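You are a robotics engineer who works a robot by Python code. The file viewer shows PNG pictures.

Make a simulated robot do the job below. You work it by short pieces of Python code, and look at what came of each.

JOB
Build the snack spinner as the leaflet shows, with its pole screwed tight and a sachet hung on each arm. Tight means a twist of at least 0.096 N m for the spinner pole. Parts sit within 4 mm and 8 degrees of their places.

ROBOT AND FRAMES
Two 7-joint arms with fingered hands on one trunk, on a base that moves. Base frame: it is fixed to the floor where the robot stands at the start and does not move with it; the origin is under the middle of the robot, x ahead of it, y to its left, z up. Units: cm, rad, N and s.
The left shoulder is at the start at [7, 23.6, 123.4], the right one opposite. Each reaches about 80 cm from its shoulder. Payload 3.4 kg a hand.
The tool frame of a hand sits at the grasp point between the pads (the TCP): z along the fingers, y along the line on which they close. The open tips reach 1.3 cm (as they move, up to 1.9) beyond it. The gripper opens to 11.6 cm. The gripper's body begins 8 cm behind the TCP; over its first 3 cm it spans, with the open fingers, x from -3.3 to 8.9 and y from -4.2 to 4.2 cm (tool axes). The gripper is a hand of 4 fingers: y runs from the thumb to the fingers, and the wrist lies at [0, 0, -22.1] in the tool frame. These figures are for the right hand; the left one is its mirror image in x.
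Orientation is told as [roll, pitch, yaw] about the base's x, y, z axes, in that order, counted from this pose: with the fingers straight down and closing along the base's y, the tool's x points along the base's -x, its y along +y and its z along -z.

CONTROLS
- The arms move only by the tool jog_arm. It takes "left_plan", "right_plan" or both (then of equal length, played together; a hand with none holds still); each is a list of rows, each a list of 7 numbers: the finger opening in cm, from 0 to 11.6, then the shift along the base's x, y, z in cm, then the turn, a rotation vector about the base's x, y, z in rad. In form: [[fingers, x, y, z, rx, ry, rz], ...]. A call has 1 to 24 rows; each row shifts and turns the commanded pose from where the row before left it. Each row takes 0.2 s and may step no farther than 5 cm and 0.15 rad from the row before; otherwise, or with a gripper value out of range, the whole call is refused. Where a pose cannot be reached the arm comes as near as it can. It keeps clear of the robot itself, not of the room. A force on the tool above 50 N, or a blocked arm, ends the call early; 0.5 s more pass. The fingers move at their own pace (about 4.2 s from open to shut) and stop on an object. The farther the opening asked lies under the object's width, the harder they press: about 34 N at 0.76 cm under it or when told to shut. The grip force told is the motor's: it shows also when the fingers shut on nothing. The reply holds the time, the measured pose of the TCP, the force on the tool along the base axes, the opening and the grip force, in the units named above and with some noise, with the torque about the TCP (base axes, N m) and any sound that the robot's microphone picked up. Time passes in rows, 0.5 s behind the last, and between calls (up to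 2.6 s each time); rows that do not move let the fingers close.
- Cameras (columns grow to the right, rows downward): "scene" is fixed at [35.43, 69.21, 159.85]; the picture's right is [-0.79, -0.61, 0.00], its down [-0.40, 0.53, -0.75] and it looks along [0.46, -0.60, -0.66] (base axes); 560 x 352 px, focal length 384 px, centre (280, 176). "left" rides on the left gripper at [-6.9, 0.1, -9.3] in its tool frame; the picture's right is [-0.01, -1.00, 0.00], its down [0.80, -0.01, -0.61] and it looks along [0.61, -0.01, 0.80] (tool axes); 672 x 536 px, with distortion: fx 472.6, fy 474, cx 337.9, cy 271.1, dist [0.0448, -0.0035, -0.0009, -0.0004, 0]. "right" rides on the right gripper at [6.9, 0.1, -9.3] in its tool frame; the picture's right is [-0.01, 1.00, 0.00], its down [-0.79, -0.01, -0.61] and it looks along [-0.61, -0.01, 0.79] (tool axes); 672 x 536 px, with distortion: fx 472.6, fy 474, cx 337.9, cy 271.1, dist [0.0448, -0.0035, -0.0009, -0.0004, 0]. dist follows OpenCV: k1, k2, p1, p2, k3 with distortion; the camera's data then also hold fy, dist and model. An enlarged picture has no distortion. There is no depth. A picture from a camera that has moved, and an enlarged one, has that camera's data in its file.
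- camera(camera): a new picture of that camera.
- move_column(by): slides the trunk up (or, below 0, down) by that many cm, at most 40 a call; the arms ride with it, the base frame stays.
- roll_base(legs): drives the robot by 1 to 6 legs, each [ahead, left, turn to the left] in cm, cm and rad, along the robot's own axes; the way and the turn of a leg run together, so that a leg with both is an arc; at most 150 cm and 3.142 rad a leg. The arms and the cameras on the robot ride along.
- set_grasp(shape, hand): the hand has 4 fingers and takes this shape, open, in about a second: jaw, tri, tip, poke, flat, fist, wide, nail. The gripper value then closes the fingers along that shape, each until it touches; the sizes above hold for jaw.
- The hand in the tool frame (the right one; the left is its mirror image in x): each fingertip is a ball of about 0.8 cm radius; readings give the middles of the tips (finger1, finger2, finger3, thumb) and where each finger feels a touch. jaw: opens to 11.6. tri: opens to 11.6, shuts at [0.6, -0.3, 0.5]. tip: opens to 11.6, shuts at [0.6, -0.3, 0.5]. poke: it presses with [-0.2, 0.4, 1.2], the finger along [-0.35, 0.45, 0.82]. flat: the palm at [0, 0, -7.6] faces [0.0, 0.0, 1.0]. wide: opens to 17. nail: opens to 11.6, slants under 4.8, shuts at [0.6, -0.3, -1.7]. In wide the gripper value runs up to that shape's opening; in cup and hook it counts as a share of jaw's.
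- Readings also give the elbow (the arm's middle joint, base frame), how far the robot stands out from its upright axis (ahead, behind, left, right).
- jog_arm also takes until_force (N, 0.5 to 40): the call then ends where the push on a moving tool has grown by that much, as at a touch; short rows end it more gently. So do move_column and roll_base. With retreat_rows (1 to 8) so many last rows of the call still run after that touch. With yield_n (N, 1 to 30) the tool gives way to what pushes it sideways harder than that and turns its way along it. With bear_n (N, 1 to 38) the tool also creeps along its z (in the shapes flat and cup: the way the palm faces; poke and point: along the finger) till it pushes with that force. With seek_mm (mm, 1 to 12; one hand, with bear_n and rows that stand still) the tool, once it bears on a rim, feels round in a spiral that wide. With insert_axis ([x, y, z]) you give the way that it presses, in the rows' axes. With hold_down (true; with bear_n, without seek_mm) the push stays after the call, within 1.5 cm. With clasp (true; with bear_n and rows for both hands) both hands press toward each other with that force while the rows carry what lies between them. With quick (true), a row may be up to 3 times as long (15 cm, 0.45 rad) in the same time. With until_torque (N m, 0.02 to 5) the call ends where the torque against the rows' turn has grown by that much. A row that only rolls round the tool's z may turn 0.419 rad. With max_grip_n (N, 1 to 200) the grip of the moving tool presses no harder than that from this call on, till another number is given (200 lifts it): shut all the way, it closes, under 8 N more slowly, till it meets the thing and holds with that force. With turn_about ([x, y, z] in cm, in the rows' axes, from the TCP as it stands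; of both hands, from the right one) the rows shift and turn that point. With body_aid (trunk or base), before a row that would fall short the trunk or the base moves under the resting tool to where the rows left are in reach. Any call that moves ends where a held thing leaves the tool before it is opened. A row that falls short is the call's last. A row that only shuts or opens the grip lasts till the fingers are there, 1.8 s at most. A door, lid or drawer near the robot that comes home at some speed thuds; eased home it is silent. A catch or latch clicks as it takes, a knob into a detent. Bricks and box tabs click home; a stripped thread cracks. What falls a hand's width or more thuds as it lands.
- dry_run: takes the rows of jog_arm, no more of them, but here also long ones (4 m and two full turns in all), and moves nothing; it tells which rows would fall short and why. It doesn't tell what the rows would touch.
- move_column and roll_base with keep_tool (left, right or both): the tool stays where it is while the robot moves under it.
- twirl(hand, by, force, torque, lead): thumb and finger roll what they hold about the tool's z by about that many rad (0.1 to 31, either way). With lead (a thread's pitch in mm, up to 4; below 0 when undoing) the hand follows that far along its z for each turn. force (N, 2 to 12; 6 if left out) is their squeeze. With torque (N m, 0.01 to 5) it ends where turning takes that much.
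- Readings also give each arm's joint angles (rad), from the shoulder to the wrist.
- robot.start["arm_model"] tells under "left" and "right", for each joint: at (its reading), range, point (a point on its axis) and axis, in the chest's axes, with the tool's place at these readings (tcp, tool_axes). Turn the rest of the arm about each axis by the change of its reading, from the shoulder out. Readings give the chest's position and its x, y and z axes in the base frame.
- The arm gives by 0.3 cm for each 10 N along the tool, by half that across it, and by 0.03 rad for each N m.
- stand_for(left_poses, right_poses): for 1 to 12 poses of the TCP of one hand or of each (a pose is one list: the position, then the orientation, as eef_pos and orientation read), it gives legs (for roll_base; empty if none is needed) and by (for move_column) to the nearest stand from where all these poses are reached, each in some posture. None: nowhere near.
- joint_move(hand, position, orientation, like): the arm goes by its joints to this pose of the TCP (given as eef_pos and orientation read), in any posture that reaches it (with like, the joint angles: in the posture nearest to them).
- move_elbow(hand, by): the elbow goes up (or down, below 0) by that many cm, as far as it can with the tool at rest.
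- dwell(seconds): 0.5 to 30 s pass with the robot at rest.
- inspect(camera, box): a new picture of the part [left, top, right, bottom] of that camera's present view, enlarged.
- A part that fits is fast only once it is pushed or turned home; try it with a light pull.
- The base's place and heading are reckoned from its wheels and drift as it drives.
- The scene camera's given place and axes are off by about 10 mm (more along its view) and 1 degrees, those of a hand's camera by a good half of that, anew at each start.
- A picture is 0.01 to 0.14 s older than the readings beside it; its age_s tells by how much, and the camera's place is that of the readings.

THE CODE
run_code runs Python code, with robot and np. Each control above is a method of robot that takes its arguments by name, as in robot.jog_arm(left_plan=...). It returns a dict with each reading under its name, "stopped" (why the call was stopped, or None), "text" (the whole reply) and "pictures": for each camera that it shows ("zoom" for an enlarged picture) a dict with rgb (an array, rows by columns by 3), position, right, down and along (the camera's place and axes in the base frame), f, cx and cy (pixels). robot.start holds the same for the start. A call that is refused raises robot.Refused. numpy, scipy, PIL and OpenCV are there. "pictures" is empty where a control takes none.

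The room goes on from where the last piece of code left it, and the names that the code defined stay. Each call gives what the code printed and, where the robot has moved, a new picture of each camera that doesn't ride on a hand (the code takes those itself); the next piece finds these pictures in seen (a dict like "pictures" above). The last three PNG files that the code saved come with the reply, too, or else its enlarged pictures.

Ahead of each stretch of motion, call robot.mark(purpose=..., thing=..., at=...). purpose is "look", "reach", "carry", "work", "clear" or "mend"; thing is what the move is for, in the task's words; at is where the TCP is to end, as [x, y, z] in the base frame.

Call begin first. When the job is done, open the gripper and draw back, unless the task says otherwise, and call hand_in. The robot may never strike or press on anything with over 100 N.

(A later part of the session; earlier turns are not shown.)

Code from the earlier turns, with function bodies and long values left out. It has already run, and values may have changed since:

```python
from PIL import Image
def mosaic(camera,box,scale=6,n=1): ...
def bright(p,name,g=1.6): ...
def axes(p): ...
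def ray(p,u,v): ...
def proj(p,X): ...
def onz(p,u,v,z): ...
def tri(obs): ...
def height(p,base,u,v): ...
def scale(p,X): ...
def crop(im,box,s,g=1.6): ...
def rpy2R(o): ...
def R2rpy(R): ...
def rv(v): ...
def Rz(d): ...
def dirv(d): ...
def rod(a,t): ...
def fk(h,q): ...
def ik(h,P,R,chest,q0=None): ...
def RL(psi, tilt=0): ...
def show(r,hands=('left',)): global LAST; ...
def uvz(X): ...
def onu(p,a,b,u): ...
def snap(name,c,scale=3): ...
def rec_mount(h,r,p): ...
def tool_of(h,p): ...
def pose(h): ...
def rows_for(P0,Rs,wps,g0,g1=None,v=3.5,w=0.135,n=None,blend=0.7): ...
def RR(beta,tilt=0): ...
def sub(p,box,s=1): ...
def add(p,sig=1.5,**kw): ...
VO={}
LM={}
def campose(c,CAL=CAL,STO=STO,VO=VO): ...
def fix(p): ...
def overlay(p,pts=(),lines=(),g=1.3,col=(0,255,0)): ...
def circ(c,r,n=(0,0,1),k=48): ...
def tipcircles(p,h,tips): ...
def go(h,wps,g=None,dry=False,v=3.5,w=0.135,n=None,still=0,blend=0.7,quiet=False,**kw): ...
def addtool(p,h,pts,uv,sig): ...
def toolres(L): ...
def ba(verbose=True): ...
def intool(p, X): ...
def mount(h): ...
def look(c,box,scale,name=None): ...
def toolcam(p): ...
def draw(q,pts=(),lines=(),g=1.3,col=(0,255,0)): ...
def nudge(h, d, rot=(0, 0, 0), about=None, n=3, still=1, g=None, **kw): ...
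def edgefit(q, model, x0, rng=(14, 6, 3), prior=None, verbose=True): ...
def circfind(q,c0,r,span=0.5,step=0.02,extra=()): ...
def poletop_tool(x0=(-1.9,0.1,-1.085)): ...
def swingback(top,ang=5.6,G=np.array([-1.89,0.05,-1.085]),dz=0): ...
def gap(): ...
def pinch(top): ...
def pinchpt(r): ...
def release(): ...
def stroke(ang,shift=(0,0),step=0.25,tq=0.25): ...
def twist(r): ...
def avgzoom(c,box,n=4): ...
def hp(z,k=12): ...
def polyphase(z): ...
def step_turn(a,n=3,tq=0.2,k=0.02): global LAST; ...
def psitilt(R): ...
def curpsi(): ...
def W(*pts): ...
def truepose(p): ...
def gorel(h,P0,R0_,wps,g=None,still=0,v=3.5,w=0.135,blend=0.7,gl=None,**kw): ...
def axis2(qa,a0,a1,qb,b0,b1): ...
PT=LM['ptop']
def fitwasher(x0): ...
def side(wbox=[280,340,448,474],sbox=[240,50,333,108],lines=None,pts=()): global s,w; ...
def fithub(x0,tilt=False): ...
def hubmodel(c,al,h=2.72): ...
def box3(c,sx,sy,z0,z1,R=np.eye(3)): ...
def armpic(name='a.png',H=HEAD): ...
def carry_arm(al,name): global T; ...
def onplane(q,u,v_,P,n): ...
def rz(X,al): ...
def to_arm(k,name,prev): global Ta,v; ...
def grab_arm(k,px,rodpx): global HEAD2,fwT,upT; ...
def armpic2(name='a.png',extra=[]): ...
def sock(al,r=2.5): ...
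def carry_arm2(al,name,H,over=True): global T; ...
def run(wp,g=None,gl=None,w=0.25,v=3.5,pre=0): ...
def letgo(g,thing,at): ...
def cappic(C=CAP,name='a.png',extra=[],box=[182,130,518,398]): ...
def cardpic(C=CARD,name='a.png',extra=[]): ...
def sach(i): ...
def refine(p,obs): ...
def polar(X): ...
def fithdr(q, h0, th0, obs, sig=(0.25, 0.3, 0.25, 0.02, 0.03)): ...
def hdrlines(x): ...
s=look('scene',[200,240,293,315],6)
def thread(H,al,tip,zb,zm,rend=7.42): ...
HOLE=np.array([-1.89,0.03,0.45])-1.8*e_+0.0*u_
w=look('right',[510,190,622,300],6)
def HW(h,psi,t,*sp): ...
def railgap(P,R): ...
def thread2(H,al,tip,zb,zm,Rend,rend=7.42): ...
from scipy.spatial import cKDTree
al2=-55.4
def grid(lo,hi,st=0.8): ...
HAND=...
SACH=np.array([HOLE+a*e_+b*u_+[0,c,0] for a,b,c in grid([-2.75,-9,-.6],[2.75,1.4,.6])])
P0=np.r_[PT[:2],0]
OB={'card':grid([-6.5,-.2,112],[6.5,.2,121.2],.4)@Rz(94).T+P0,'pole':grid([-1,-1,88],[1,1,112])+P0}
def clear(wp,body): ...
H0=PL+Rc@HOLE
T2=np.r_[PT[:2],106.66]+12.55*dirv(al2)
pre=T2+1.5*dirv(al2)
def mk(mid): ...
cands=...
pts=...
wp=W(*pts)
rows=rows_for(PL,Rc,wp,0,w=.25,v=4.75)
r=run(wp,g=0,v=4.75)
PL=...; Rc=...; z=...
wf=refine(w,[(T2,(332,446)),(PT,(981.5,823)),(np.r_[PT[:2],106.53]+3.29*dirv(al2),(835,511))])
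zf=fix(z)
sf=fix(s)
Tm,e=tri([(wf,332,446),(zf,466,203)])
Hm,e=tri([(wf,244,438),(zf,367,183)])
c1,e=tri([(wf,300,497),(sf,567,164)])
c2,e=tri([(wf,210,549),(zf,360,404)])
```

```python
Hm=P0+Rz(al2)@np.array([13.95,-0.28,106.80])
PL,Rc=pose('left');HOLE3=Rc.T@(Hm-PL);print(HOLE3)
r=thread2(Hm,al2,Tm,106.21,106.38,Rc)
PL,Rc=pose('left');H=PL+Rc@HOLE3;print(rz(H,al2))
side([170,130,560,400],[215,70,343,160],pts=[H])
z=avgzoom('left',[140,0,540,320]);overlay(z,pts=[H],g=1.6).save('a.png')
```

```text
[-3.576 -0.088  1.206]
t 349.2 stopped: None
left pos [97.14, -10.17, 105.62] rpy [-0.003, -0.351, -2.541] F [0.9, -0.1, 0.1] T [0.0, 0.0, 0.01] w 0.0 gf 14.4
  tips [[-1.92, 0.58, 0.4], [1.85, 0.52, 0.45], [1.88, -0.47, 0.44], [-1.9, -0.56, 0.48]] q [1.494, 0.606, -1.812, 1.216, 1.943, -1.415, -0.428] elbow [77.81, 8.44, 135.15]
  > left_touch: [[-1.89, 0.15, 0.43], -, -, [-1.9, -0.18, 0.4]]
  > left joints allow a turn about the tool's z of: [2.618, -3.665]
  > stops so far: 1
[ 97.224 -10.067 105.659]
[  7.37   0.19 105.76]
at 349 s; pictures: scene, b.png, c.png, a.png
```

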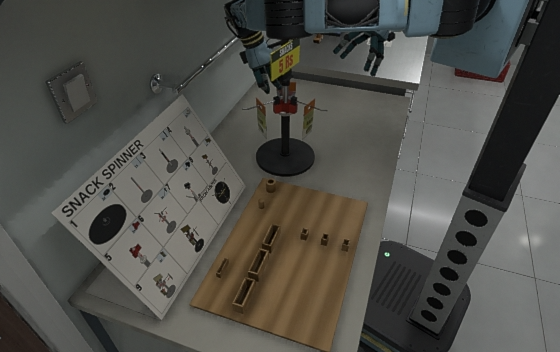

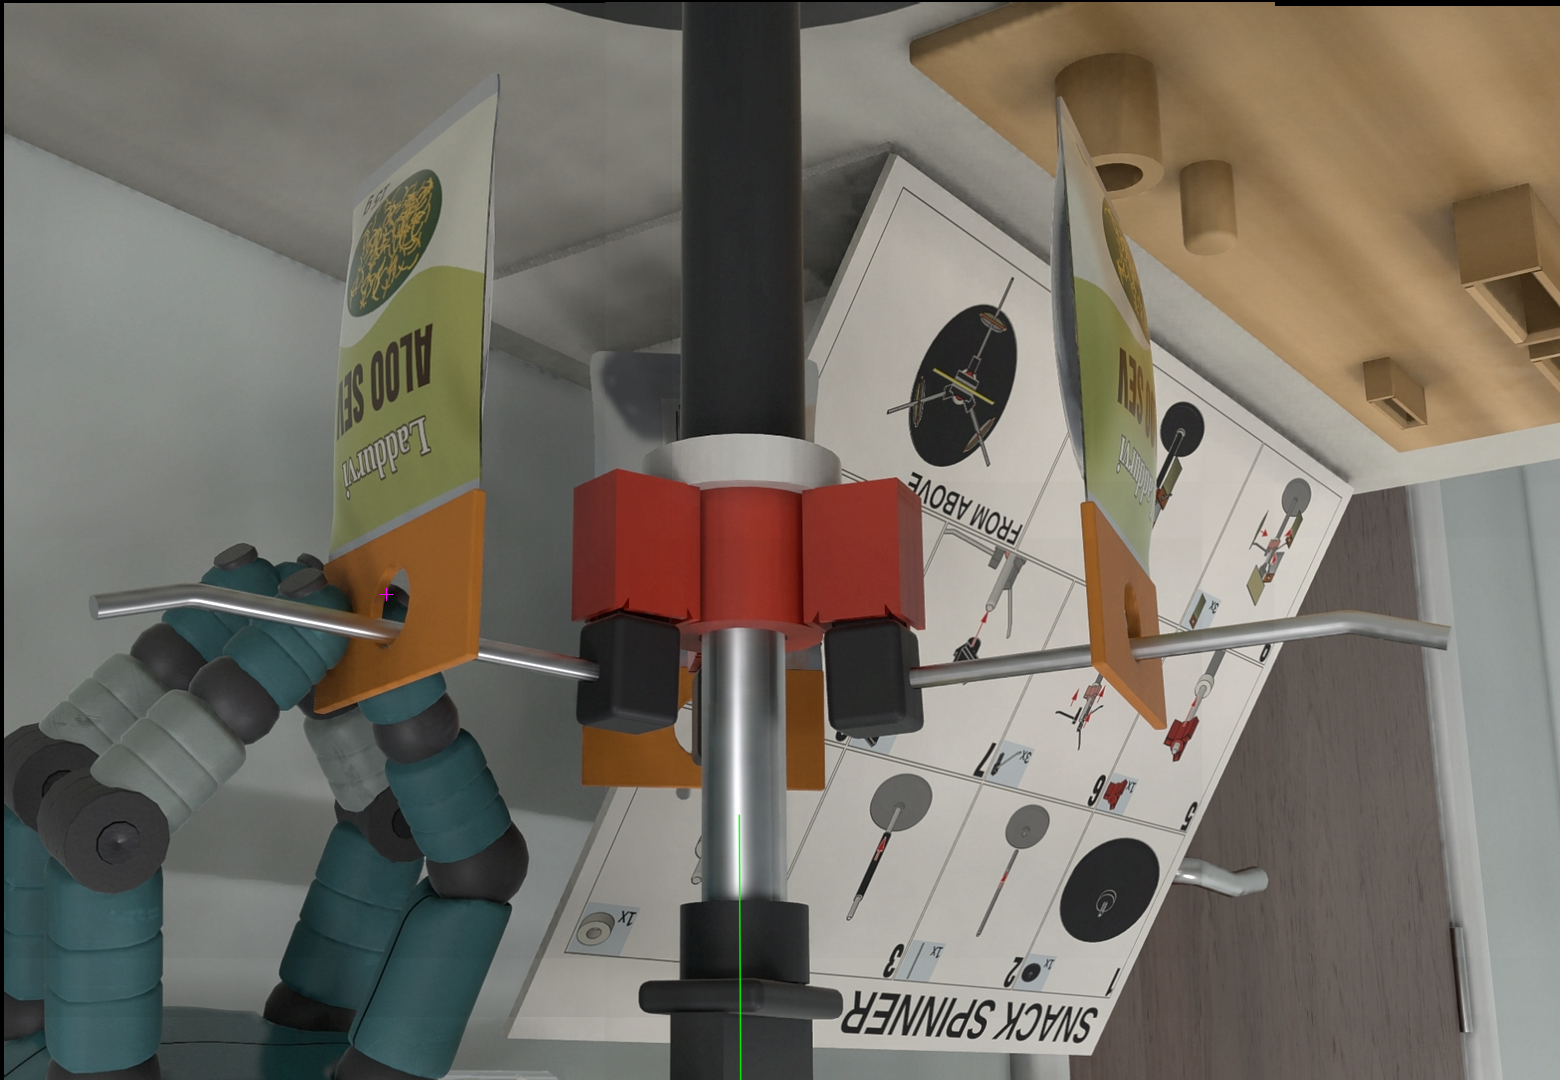

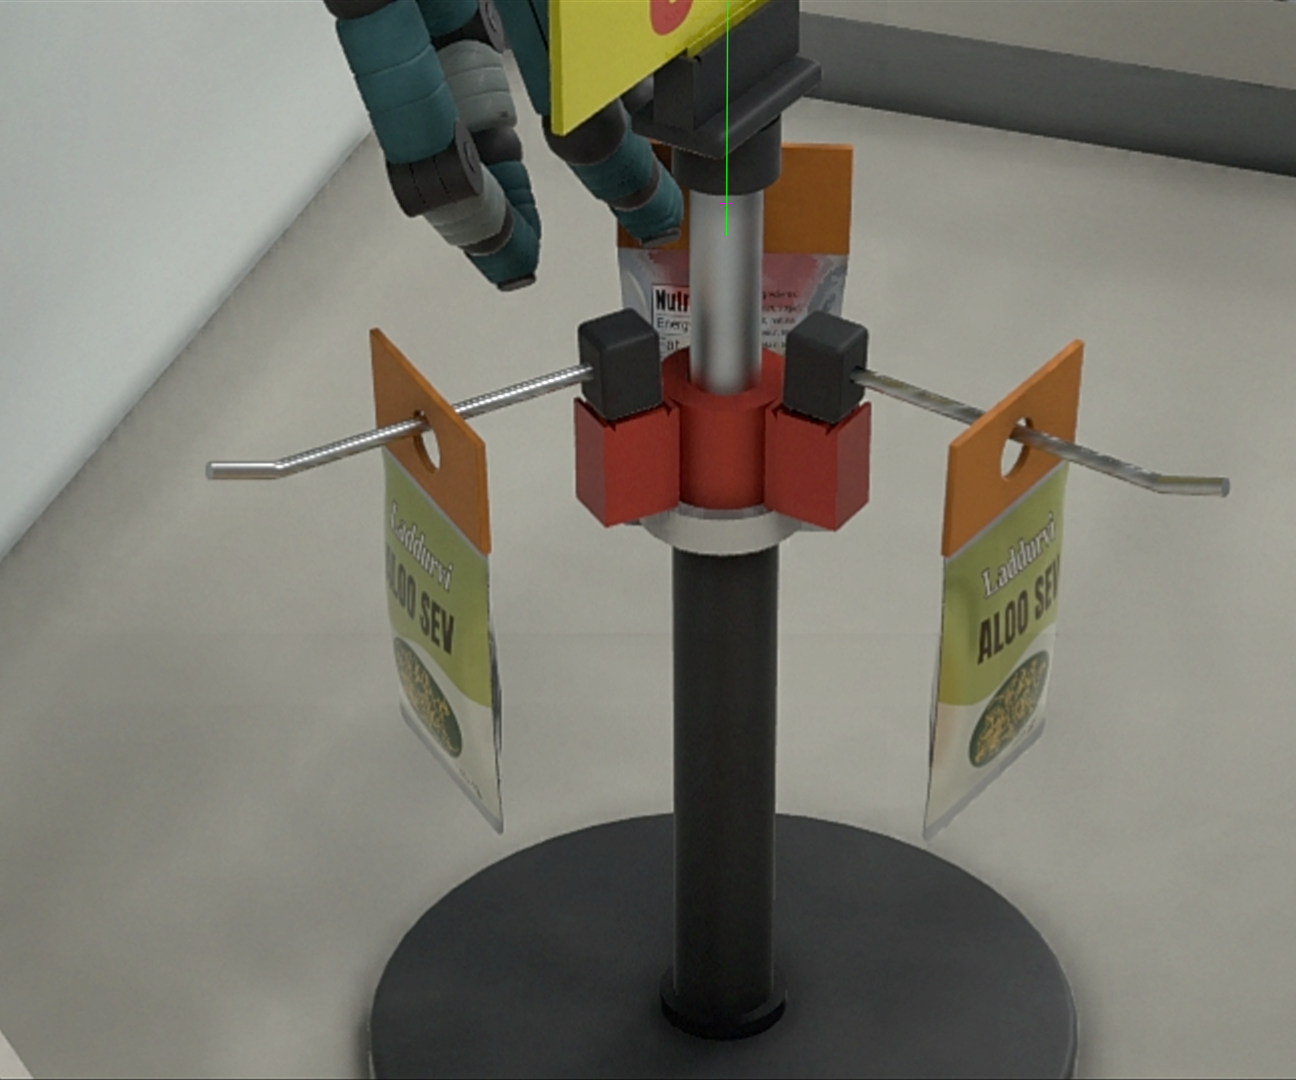

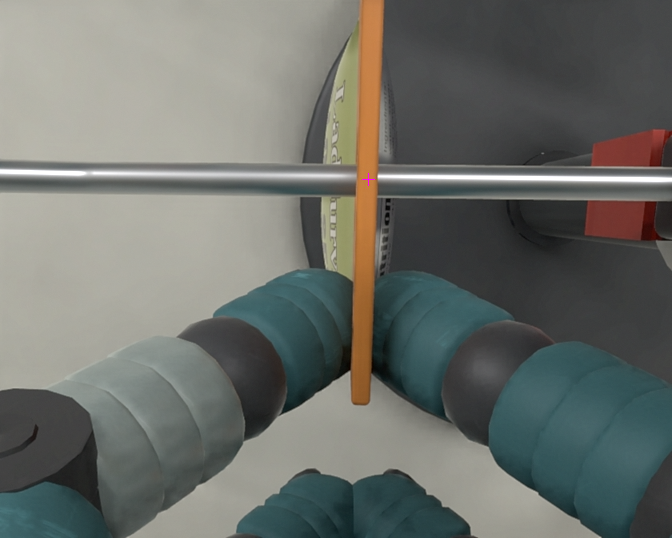

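```python
END=np.array([72,12,116.])
PL,Rc=letgo(1.7,'sachet',END)
side([170,130,560,400],[215,70,343,160])
z=avgzoom('left',[140,0,540,320]);overlay(z,g=1.6).save('a.png')
OB['s2']=grid([7,-2.75,97],[8,2.75,107.3],.5)@Rz(al2).T+P0;TR={k:cKDTree(v) for k,v in OB.items()}
print({k:round(float(TR[k].query(HAND@Rc.T+PL)[0].min()),1) for k in TR})
cands=[[(PL+[0.9,0.6,3.8],al2-90,-20,1.8),([99,-4,117],-150,-20),([98,5,120],-155,-18),([91,12.5,119],-160,-14),(END,-170,-5)],
       [(PL+[0.9,0.6,3.8],al2-90,-20,1.8),([99,-5,119],-146,-20),([97,5,122],-148,-18),([89,12,121],-155,-14),(END,-170,-5)]]
for c in cands:
    wp=W(*c);clear(wp,HAND);print([{k:round(float(TR[k].query(HAND@p[1].T+p[0])[0].min()),1) for k in ['card','s1','s2']} for p in wp]);print(len(rows_for(PL,Rc,wp,0,w=.25)),robot.dry_run(left_plan=rows_for(PL,Rc,wp,1.7,w=.25,n=24))['text'][:60])
```

```text
t 350.4 stopped: None
left pos [97.15, -10.19, 105.61] rpy [-0.003, -0.351, -2.541] F [-0.4, 0.2, -0.3] T [0.03, 0.01, 0.0] w 1.82 gf 0.1
  tips [[-1.92, 1.72, 0.45], [1.96, 1.53, 0.38], [1.95, -1.55, 0.54], [-1.87, -1.69, 0.37]] q [1.492, 0.606, -1.812, 1.215, 1.943, -1.415, -0.428] elbow [77.81, 8.44, 135.15]
  > left_mean force: [-0.08, -0.1, -0.3]
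  > right_mean force: [0.23, -0.02, -0.18]
  > left joints allow a turn about the tool's z of: [2.618, -3.665]
  > stops so far: 1
{'card': 0.6, 'pole': 1.9, 'arm0': 3.4, 's0': 9.7, 'arm1': 3.2, 's1': 3.2, 'arm2': 1.0, 'right': 14.1, 's2': 0.1}
{'card': 0.6, 'pole': 1.9, 'arm0': 3.4, 's0': 9.7, 'arm1': 3.2, 's1': 3.2, 'arm2': 0.9, 'right': 14.1, 's2': 0.0, 'rail': 5.0} 140.9025027614212 26.37693749677305 52.05540761261847
[{'card': 1.5, 's1': 4.7, 's2': 1.6}, {'card': 4.9, 's1': 8.1, 's2': 9.8}, {'card': 6.6, 's1': 11.9, 's2': 16.5}, {'card': 6.4, 's1': 12.3, 's2': 22.5}, {'card': 14.0, 's1': 18.2, 's2': 27.9}]
18 every row is in reach
left fingertips at the last pose, as n
{'card': 0.6, 'pole': 1.9, 'arm0': 3.4, 's0': 9.7, 'arm1': 3.2, 's1': 3.2, 'arm2': 0.9, 'right': 14.1, 's2': 0.0, 'rail': 5.0} 142.9083920201762 26.376968008625987 51.662293774260576
[{'card': 1.5, 's1': 4.7, 's2': 1.6}, {'card': 4.7, 's1': 9.9, 's2': 11.6}, {'card': 5.8, 's1': 13.7, 's2': 17.9}, {'card': 6.4, 's1': 13.8, 's2': 23.5}, {'card': 14.0, 's1': 18.2, 's2': 27.9}]
18 every row is in reach
left fingertips at the last pose, as n
at 351 s; pictures: scene, b.png, c.png, a.png
```

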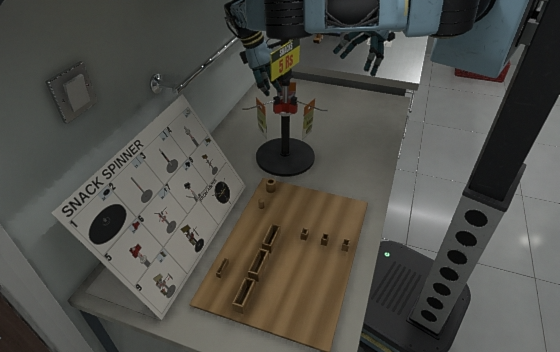

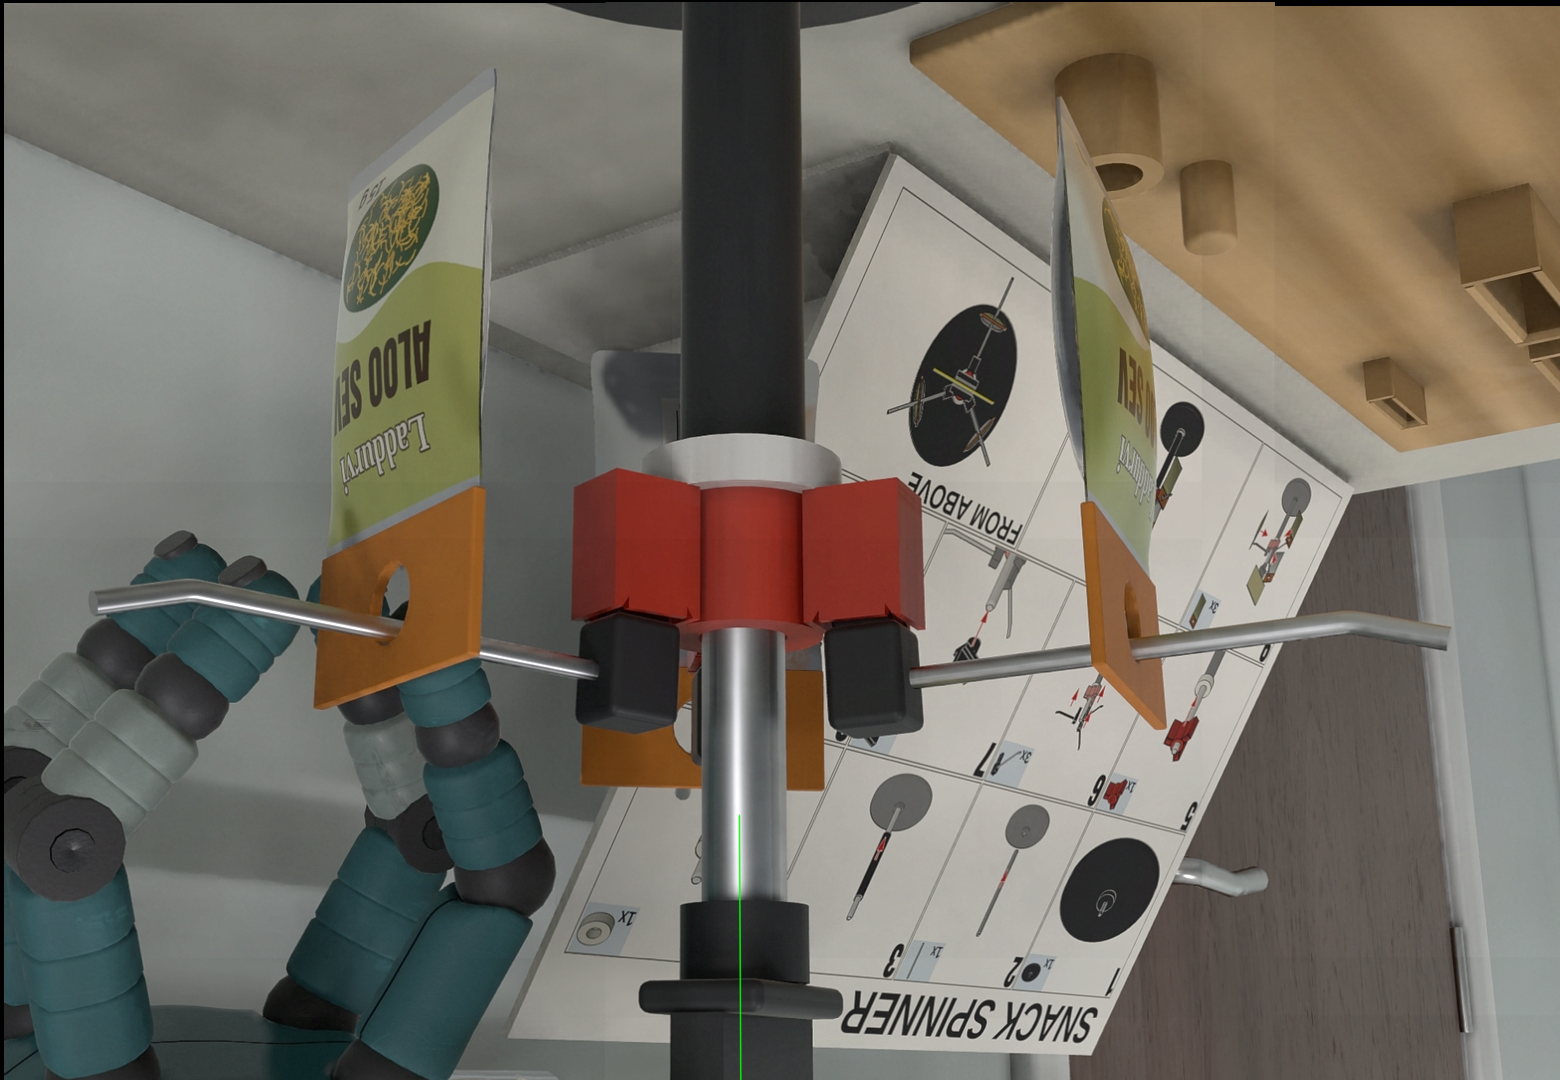

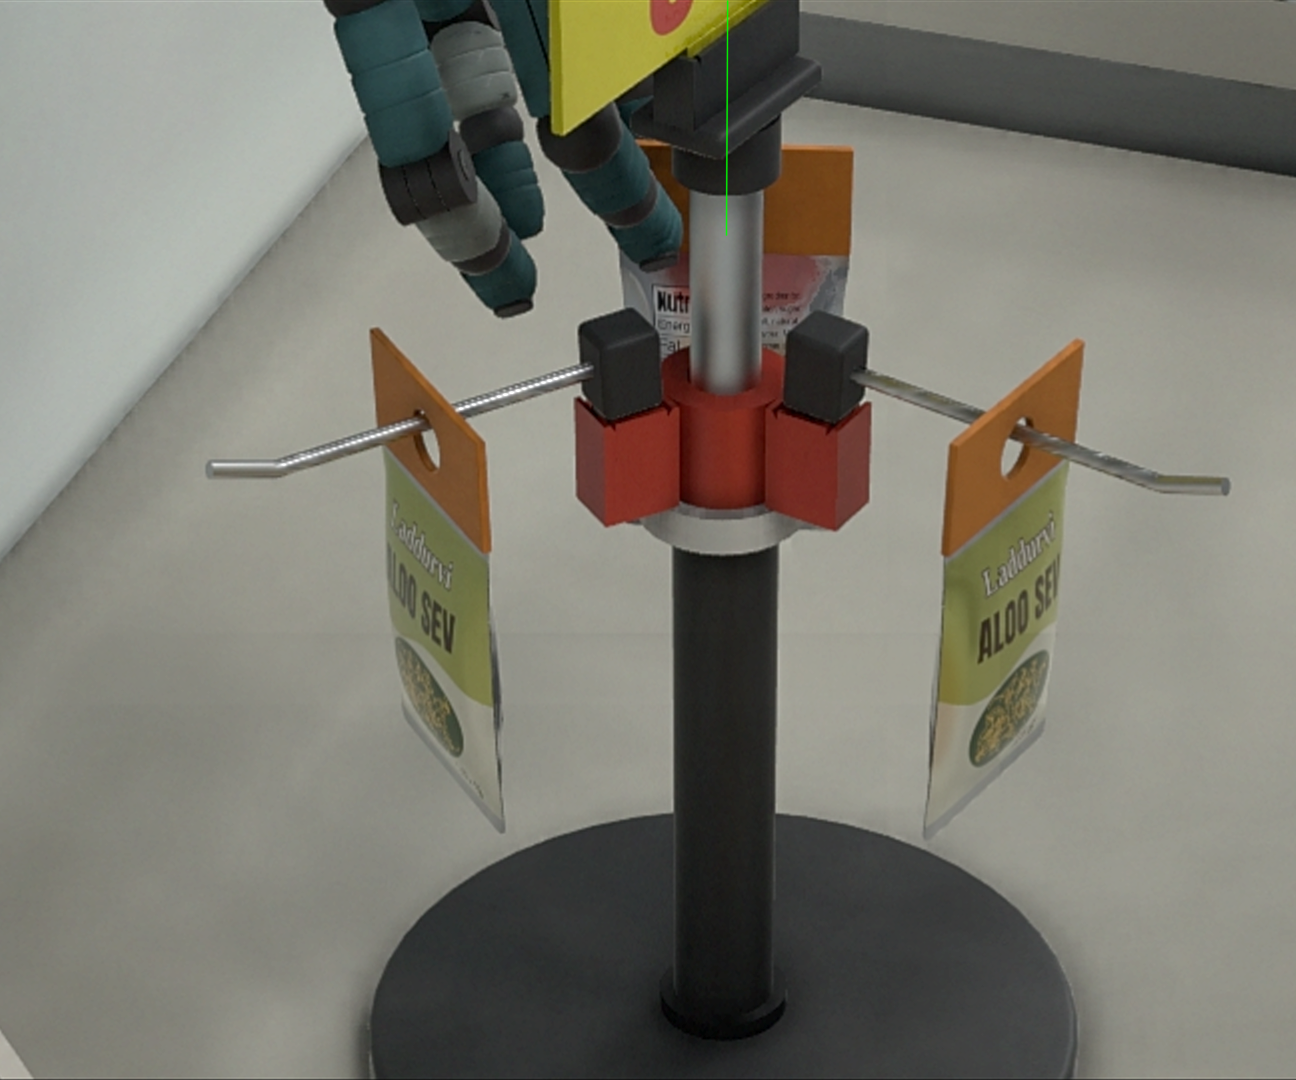

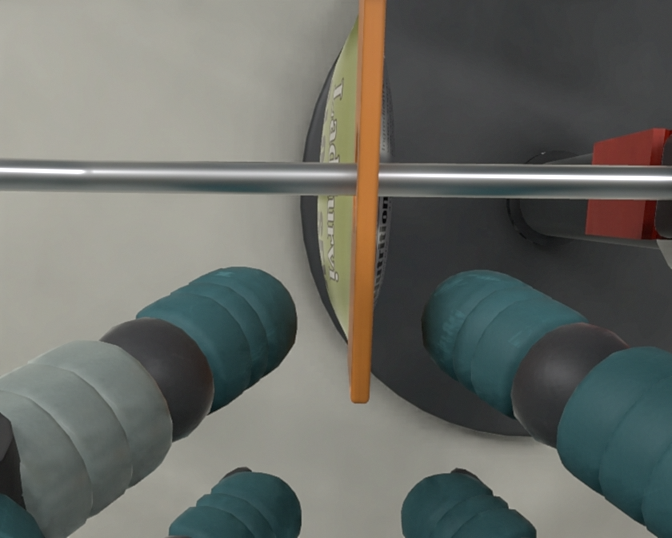

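```python
PL,Rc=pose('left');END=np.array([74,15,117.])
robot.mark(purpose='clear',thing='sachet',at=[float(x) for x in END])
wp=W((PL+[0.9,0.6,3.8],al2-90,-20,1.8),([99,-4.5,117],-150,-20),([98,5,120],-155,-18),([91,13,119],-160,-14),(END,-170,-5))
r=run(wp,g=9.5,gl=(1.7,7))
side([170,60,560,520],[215,25,343,185],lines=[])
for n_ in 'bc':
    im=Image.open(n_+'.png');im=im.resize((im.width*2//3,im.height*2//3),Image.LANCZOS);im.save(n_+'.png');print(im.size)
```

```text
18 every row is in reach
left fingertips at the last pose, as now bent (base frame): [[72.4, 12.9, 116.8], [76.1, 13.5, 116.4], [75.5, 16.8, 116.3], [71.8, 16.2, 116.8]]
t 354.7 stopped: None
left pos [74.13, 14.7, 117.2] rpy [-0.001, -0.087, -2.965] F [0.3, -0.9, 0.4] T [0.0, 0.0, -0.02] w 9.47 gf 0.0
  tips [[-1.92, 5.47, 0.45], [1.93, 5.57, 0.52], [1.93, -5.53, 0.49], [-1.87, -5.52, 0.6]] q [1.908, 1.976, -1.784, 2.279, 1.574, -1.805, -1.066] elbow [46.33, 21.76, 134.63]
  > left joints allow a turn about the tool's z of: [1.92, -4.014]
  > stops so far: 1
[ 74.109  14.993 117.099] [ 74.  15. 117.]
(1040, 1226)
(864, 1280)
at 355 s; pictures: scene, b.png, c.png
```

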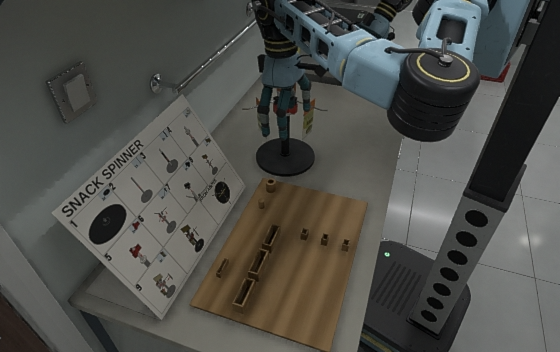

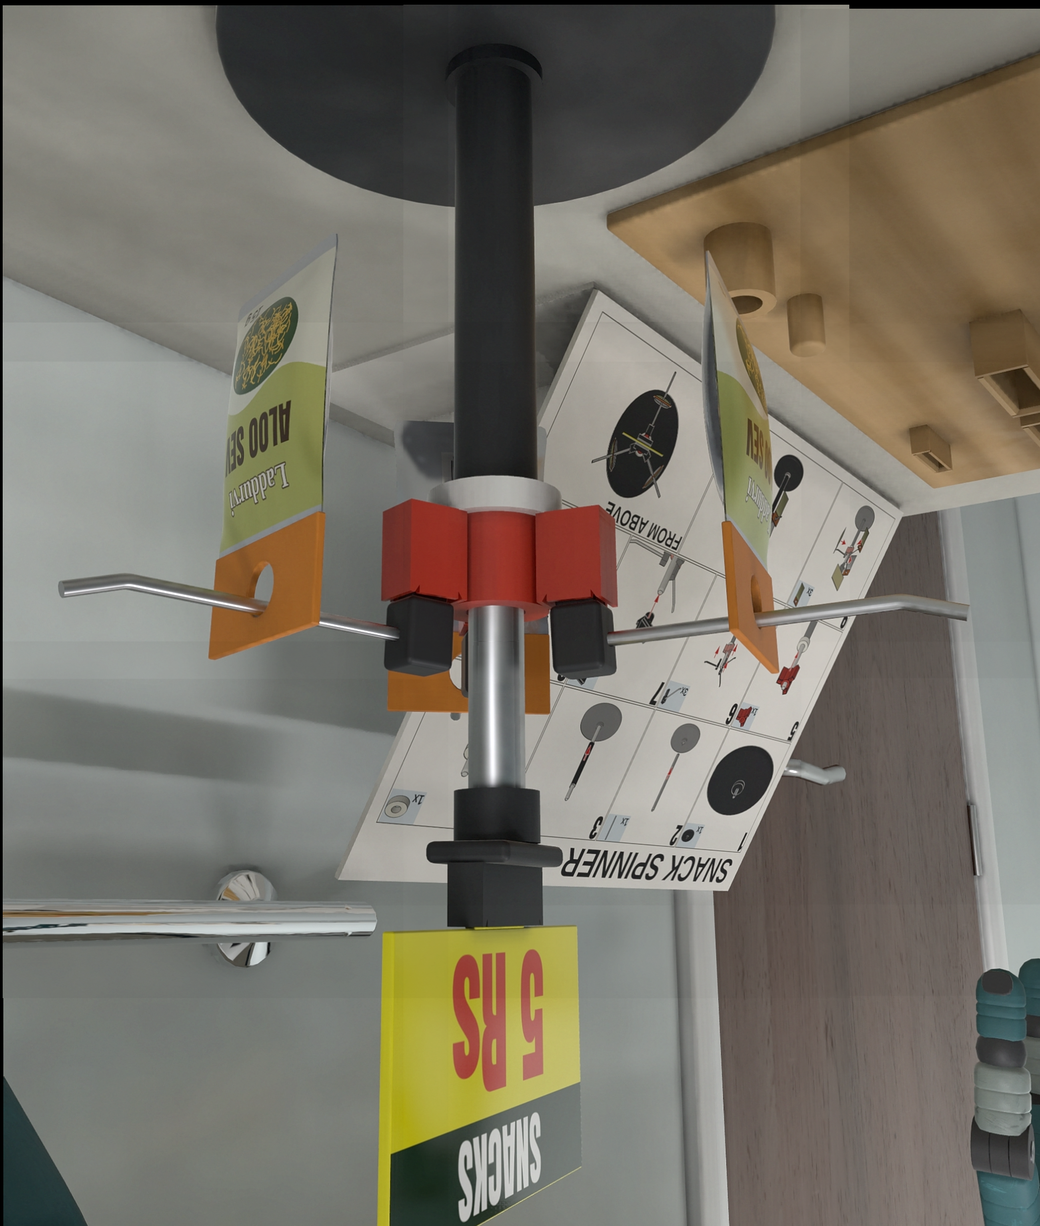

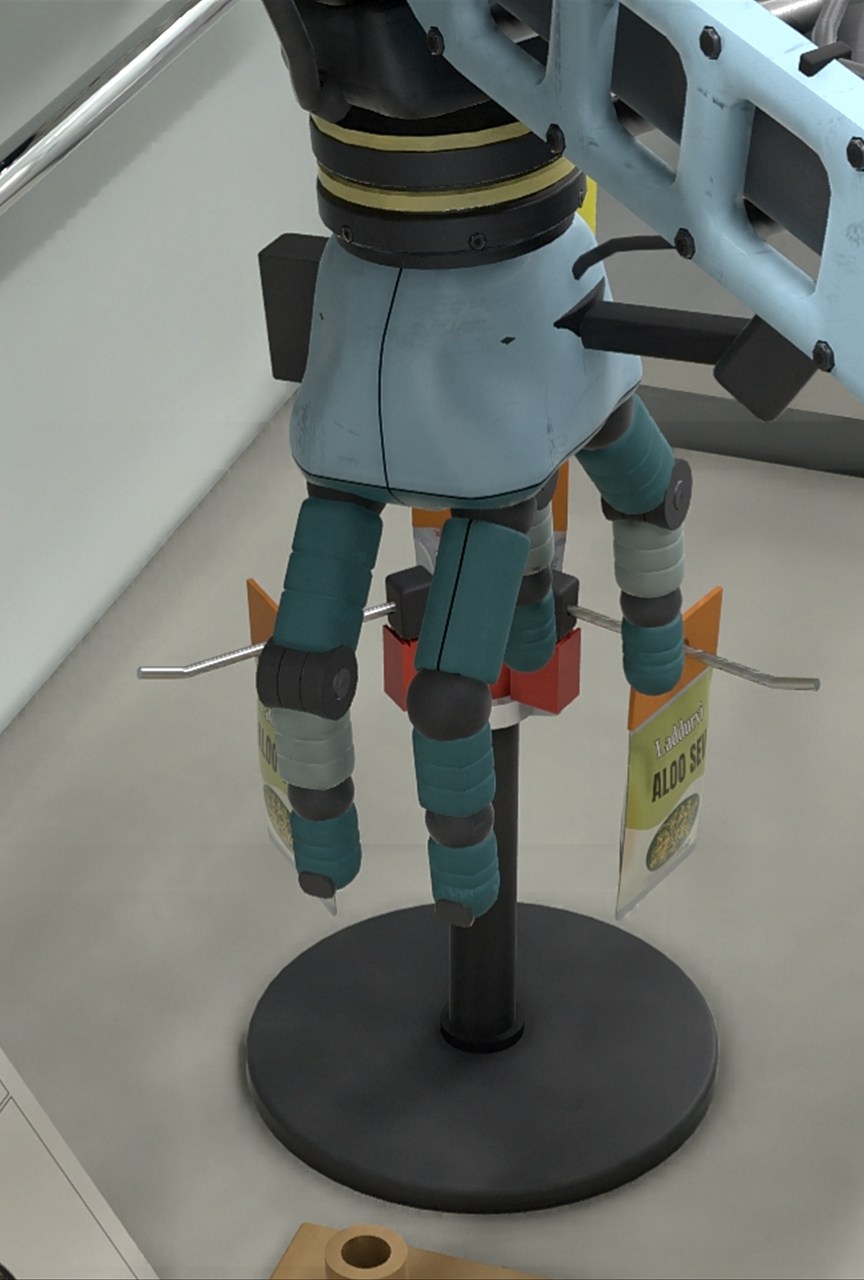

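```python
pose('right');w=look('right',[170,130,560,400],4)
wf=refine(w,[(LM['lA'],(886,413.5)),(LM['lC'],(987,466)),(LM['lB'],(1011.5,278)),(PT,(742,983))])
print('front sachet',rz(onplane(wf,1132,648,PT,dirv(-175+90)),-175),' tip',rz(onplane(wf,1447,637,PT,dirv(-175+90)),-175))
print('rear right sachet',rz(onplane(wf,398,631,PT,dirv(al2+90)),al2))
Lc=look('scene',[50,90,250,322],5);im=overlay(Lc,g=1.7);im.save('a.png')
ll=robot.camera(camera='left')['pictures']['left'];draw(ll,g=1.5).resize((1008,804),Image.LANCZOS).save('b.png')
c=look('right',[270,340,430,536],4);VO[c['name']]=VO[w['name']]
cardl=[[P0+[0,0,z_]+a*dirv(95) for a,z_ in [(-6.5,121.2),(-6.5,114.2),(6.5,114.2),(6.5,121.2),(-6.5,121.2)]]]
overlay(c,lines=cardl,g=1.6).save('c.png')
PL,Rc=pose('left');print({k:round(float(TR[k].query(grid([-9,-7.4,-24],[4.5,7.4,1.3])@Rc.T+PL)[0].min()),1) for k in TR});print({k:round(float(TR[k].query(OB['right'])[0].min()),1) for k in TR})
```

```text
refine [-0.033  0.026 -0.005  0.    -0.001  0.   ] [ 0.  -0.3  0.2 -0.  -0.4  0.4  0.2 -0. ]
front sachet [  7.47  -0.   106.36]  tip [ 12.59   0.   106.65]
rear right sachet [  7.29  -0.   106.33]
{'card': 12.1, 'pole': 16.7, 'arm0': 17.2, 's0': 15.0, 'arm1': 17.2, 's1': 14.8, 'arm2': 19.6, 'right': 30.8, 's2': 26.0}
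{'card': 14.9, 'pole': 19.7, 'arm0': 16.5, 's0': 15.6, 'arm1': 21.4, 's1': 28.0, 'arm2': 14.5, 'right': 0.0, 's2': 14.8}
at 355 s; pictures: a.png, b.png, c.png
```

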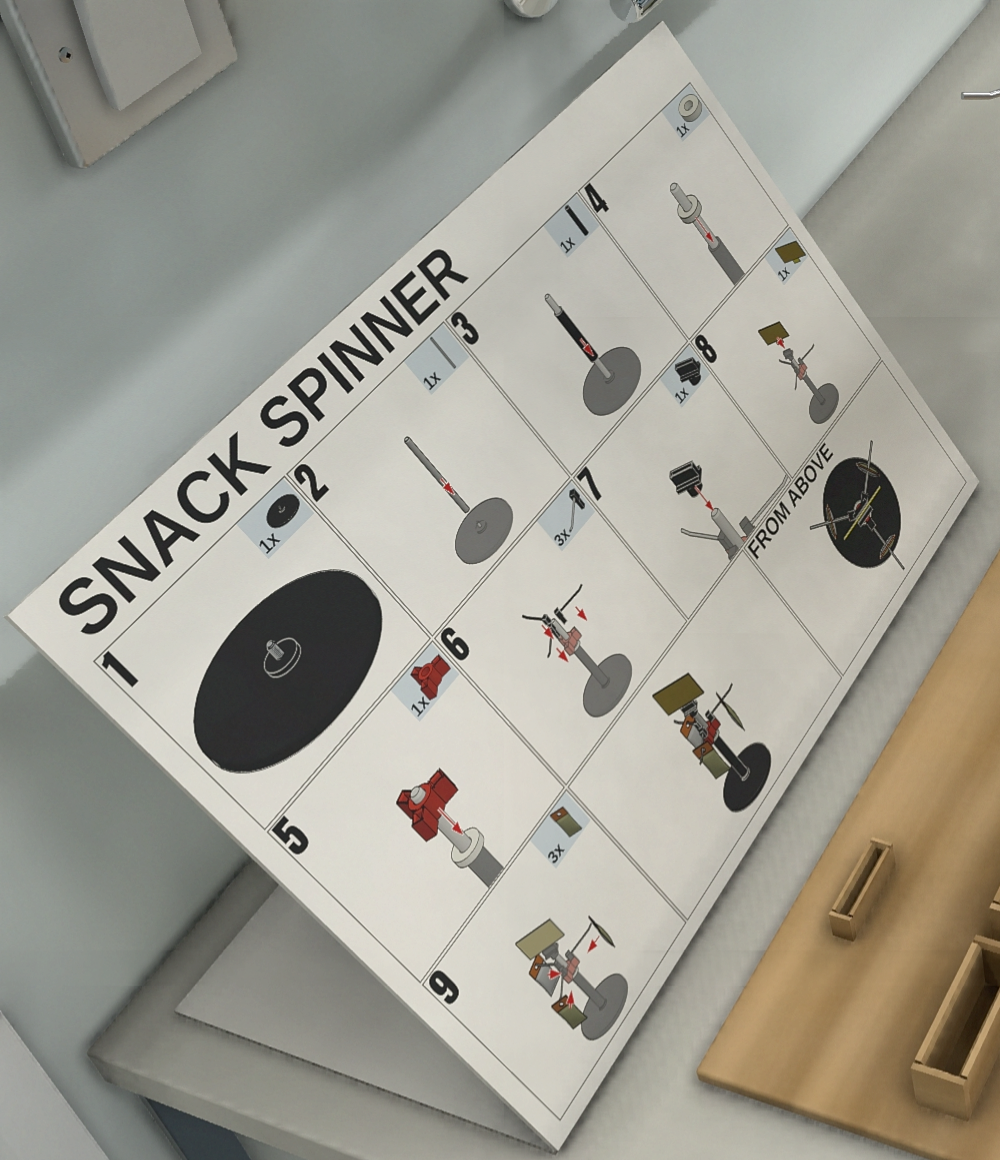

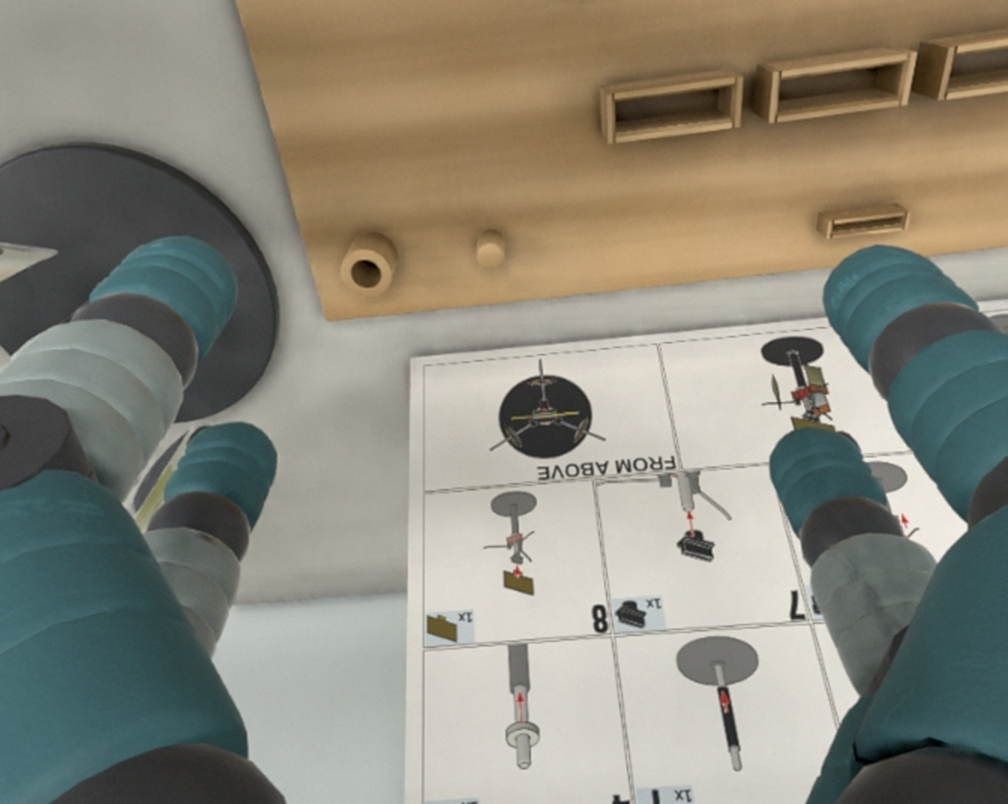

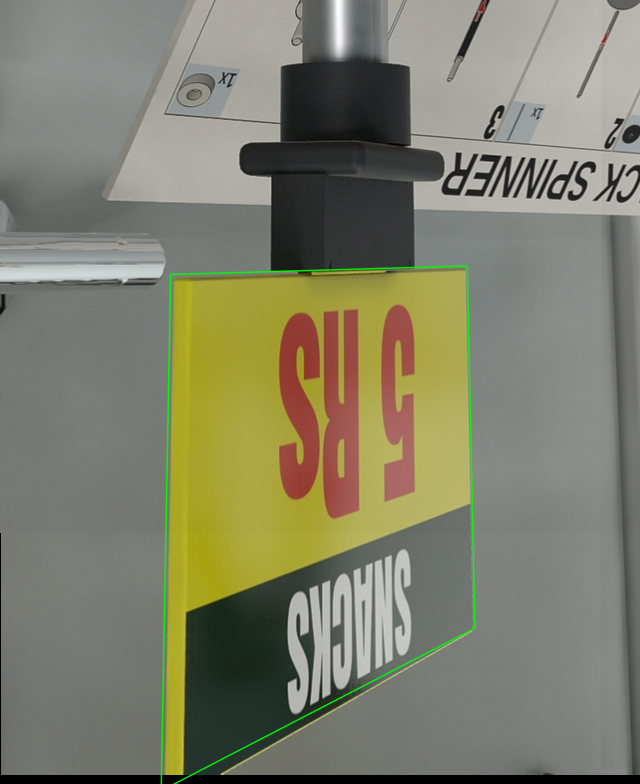

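Request:
hand_in()

```text
Handed in.
```

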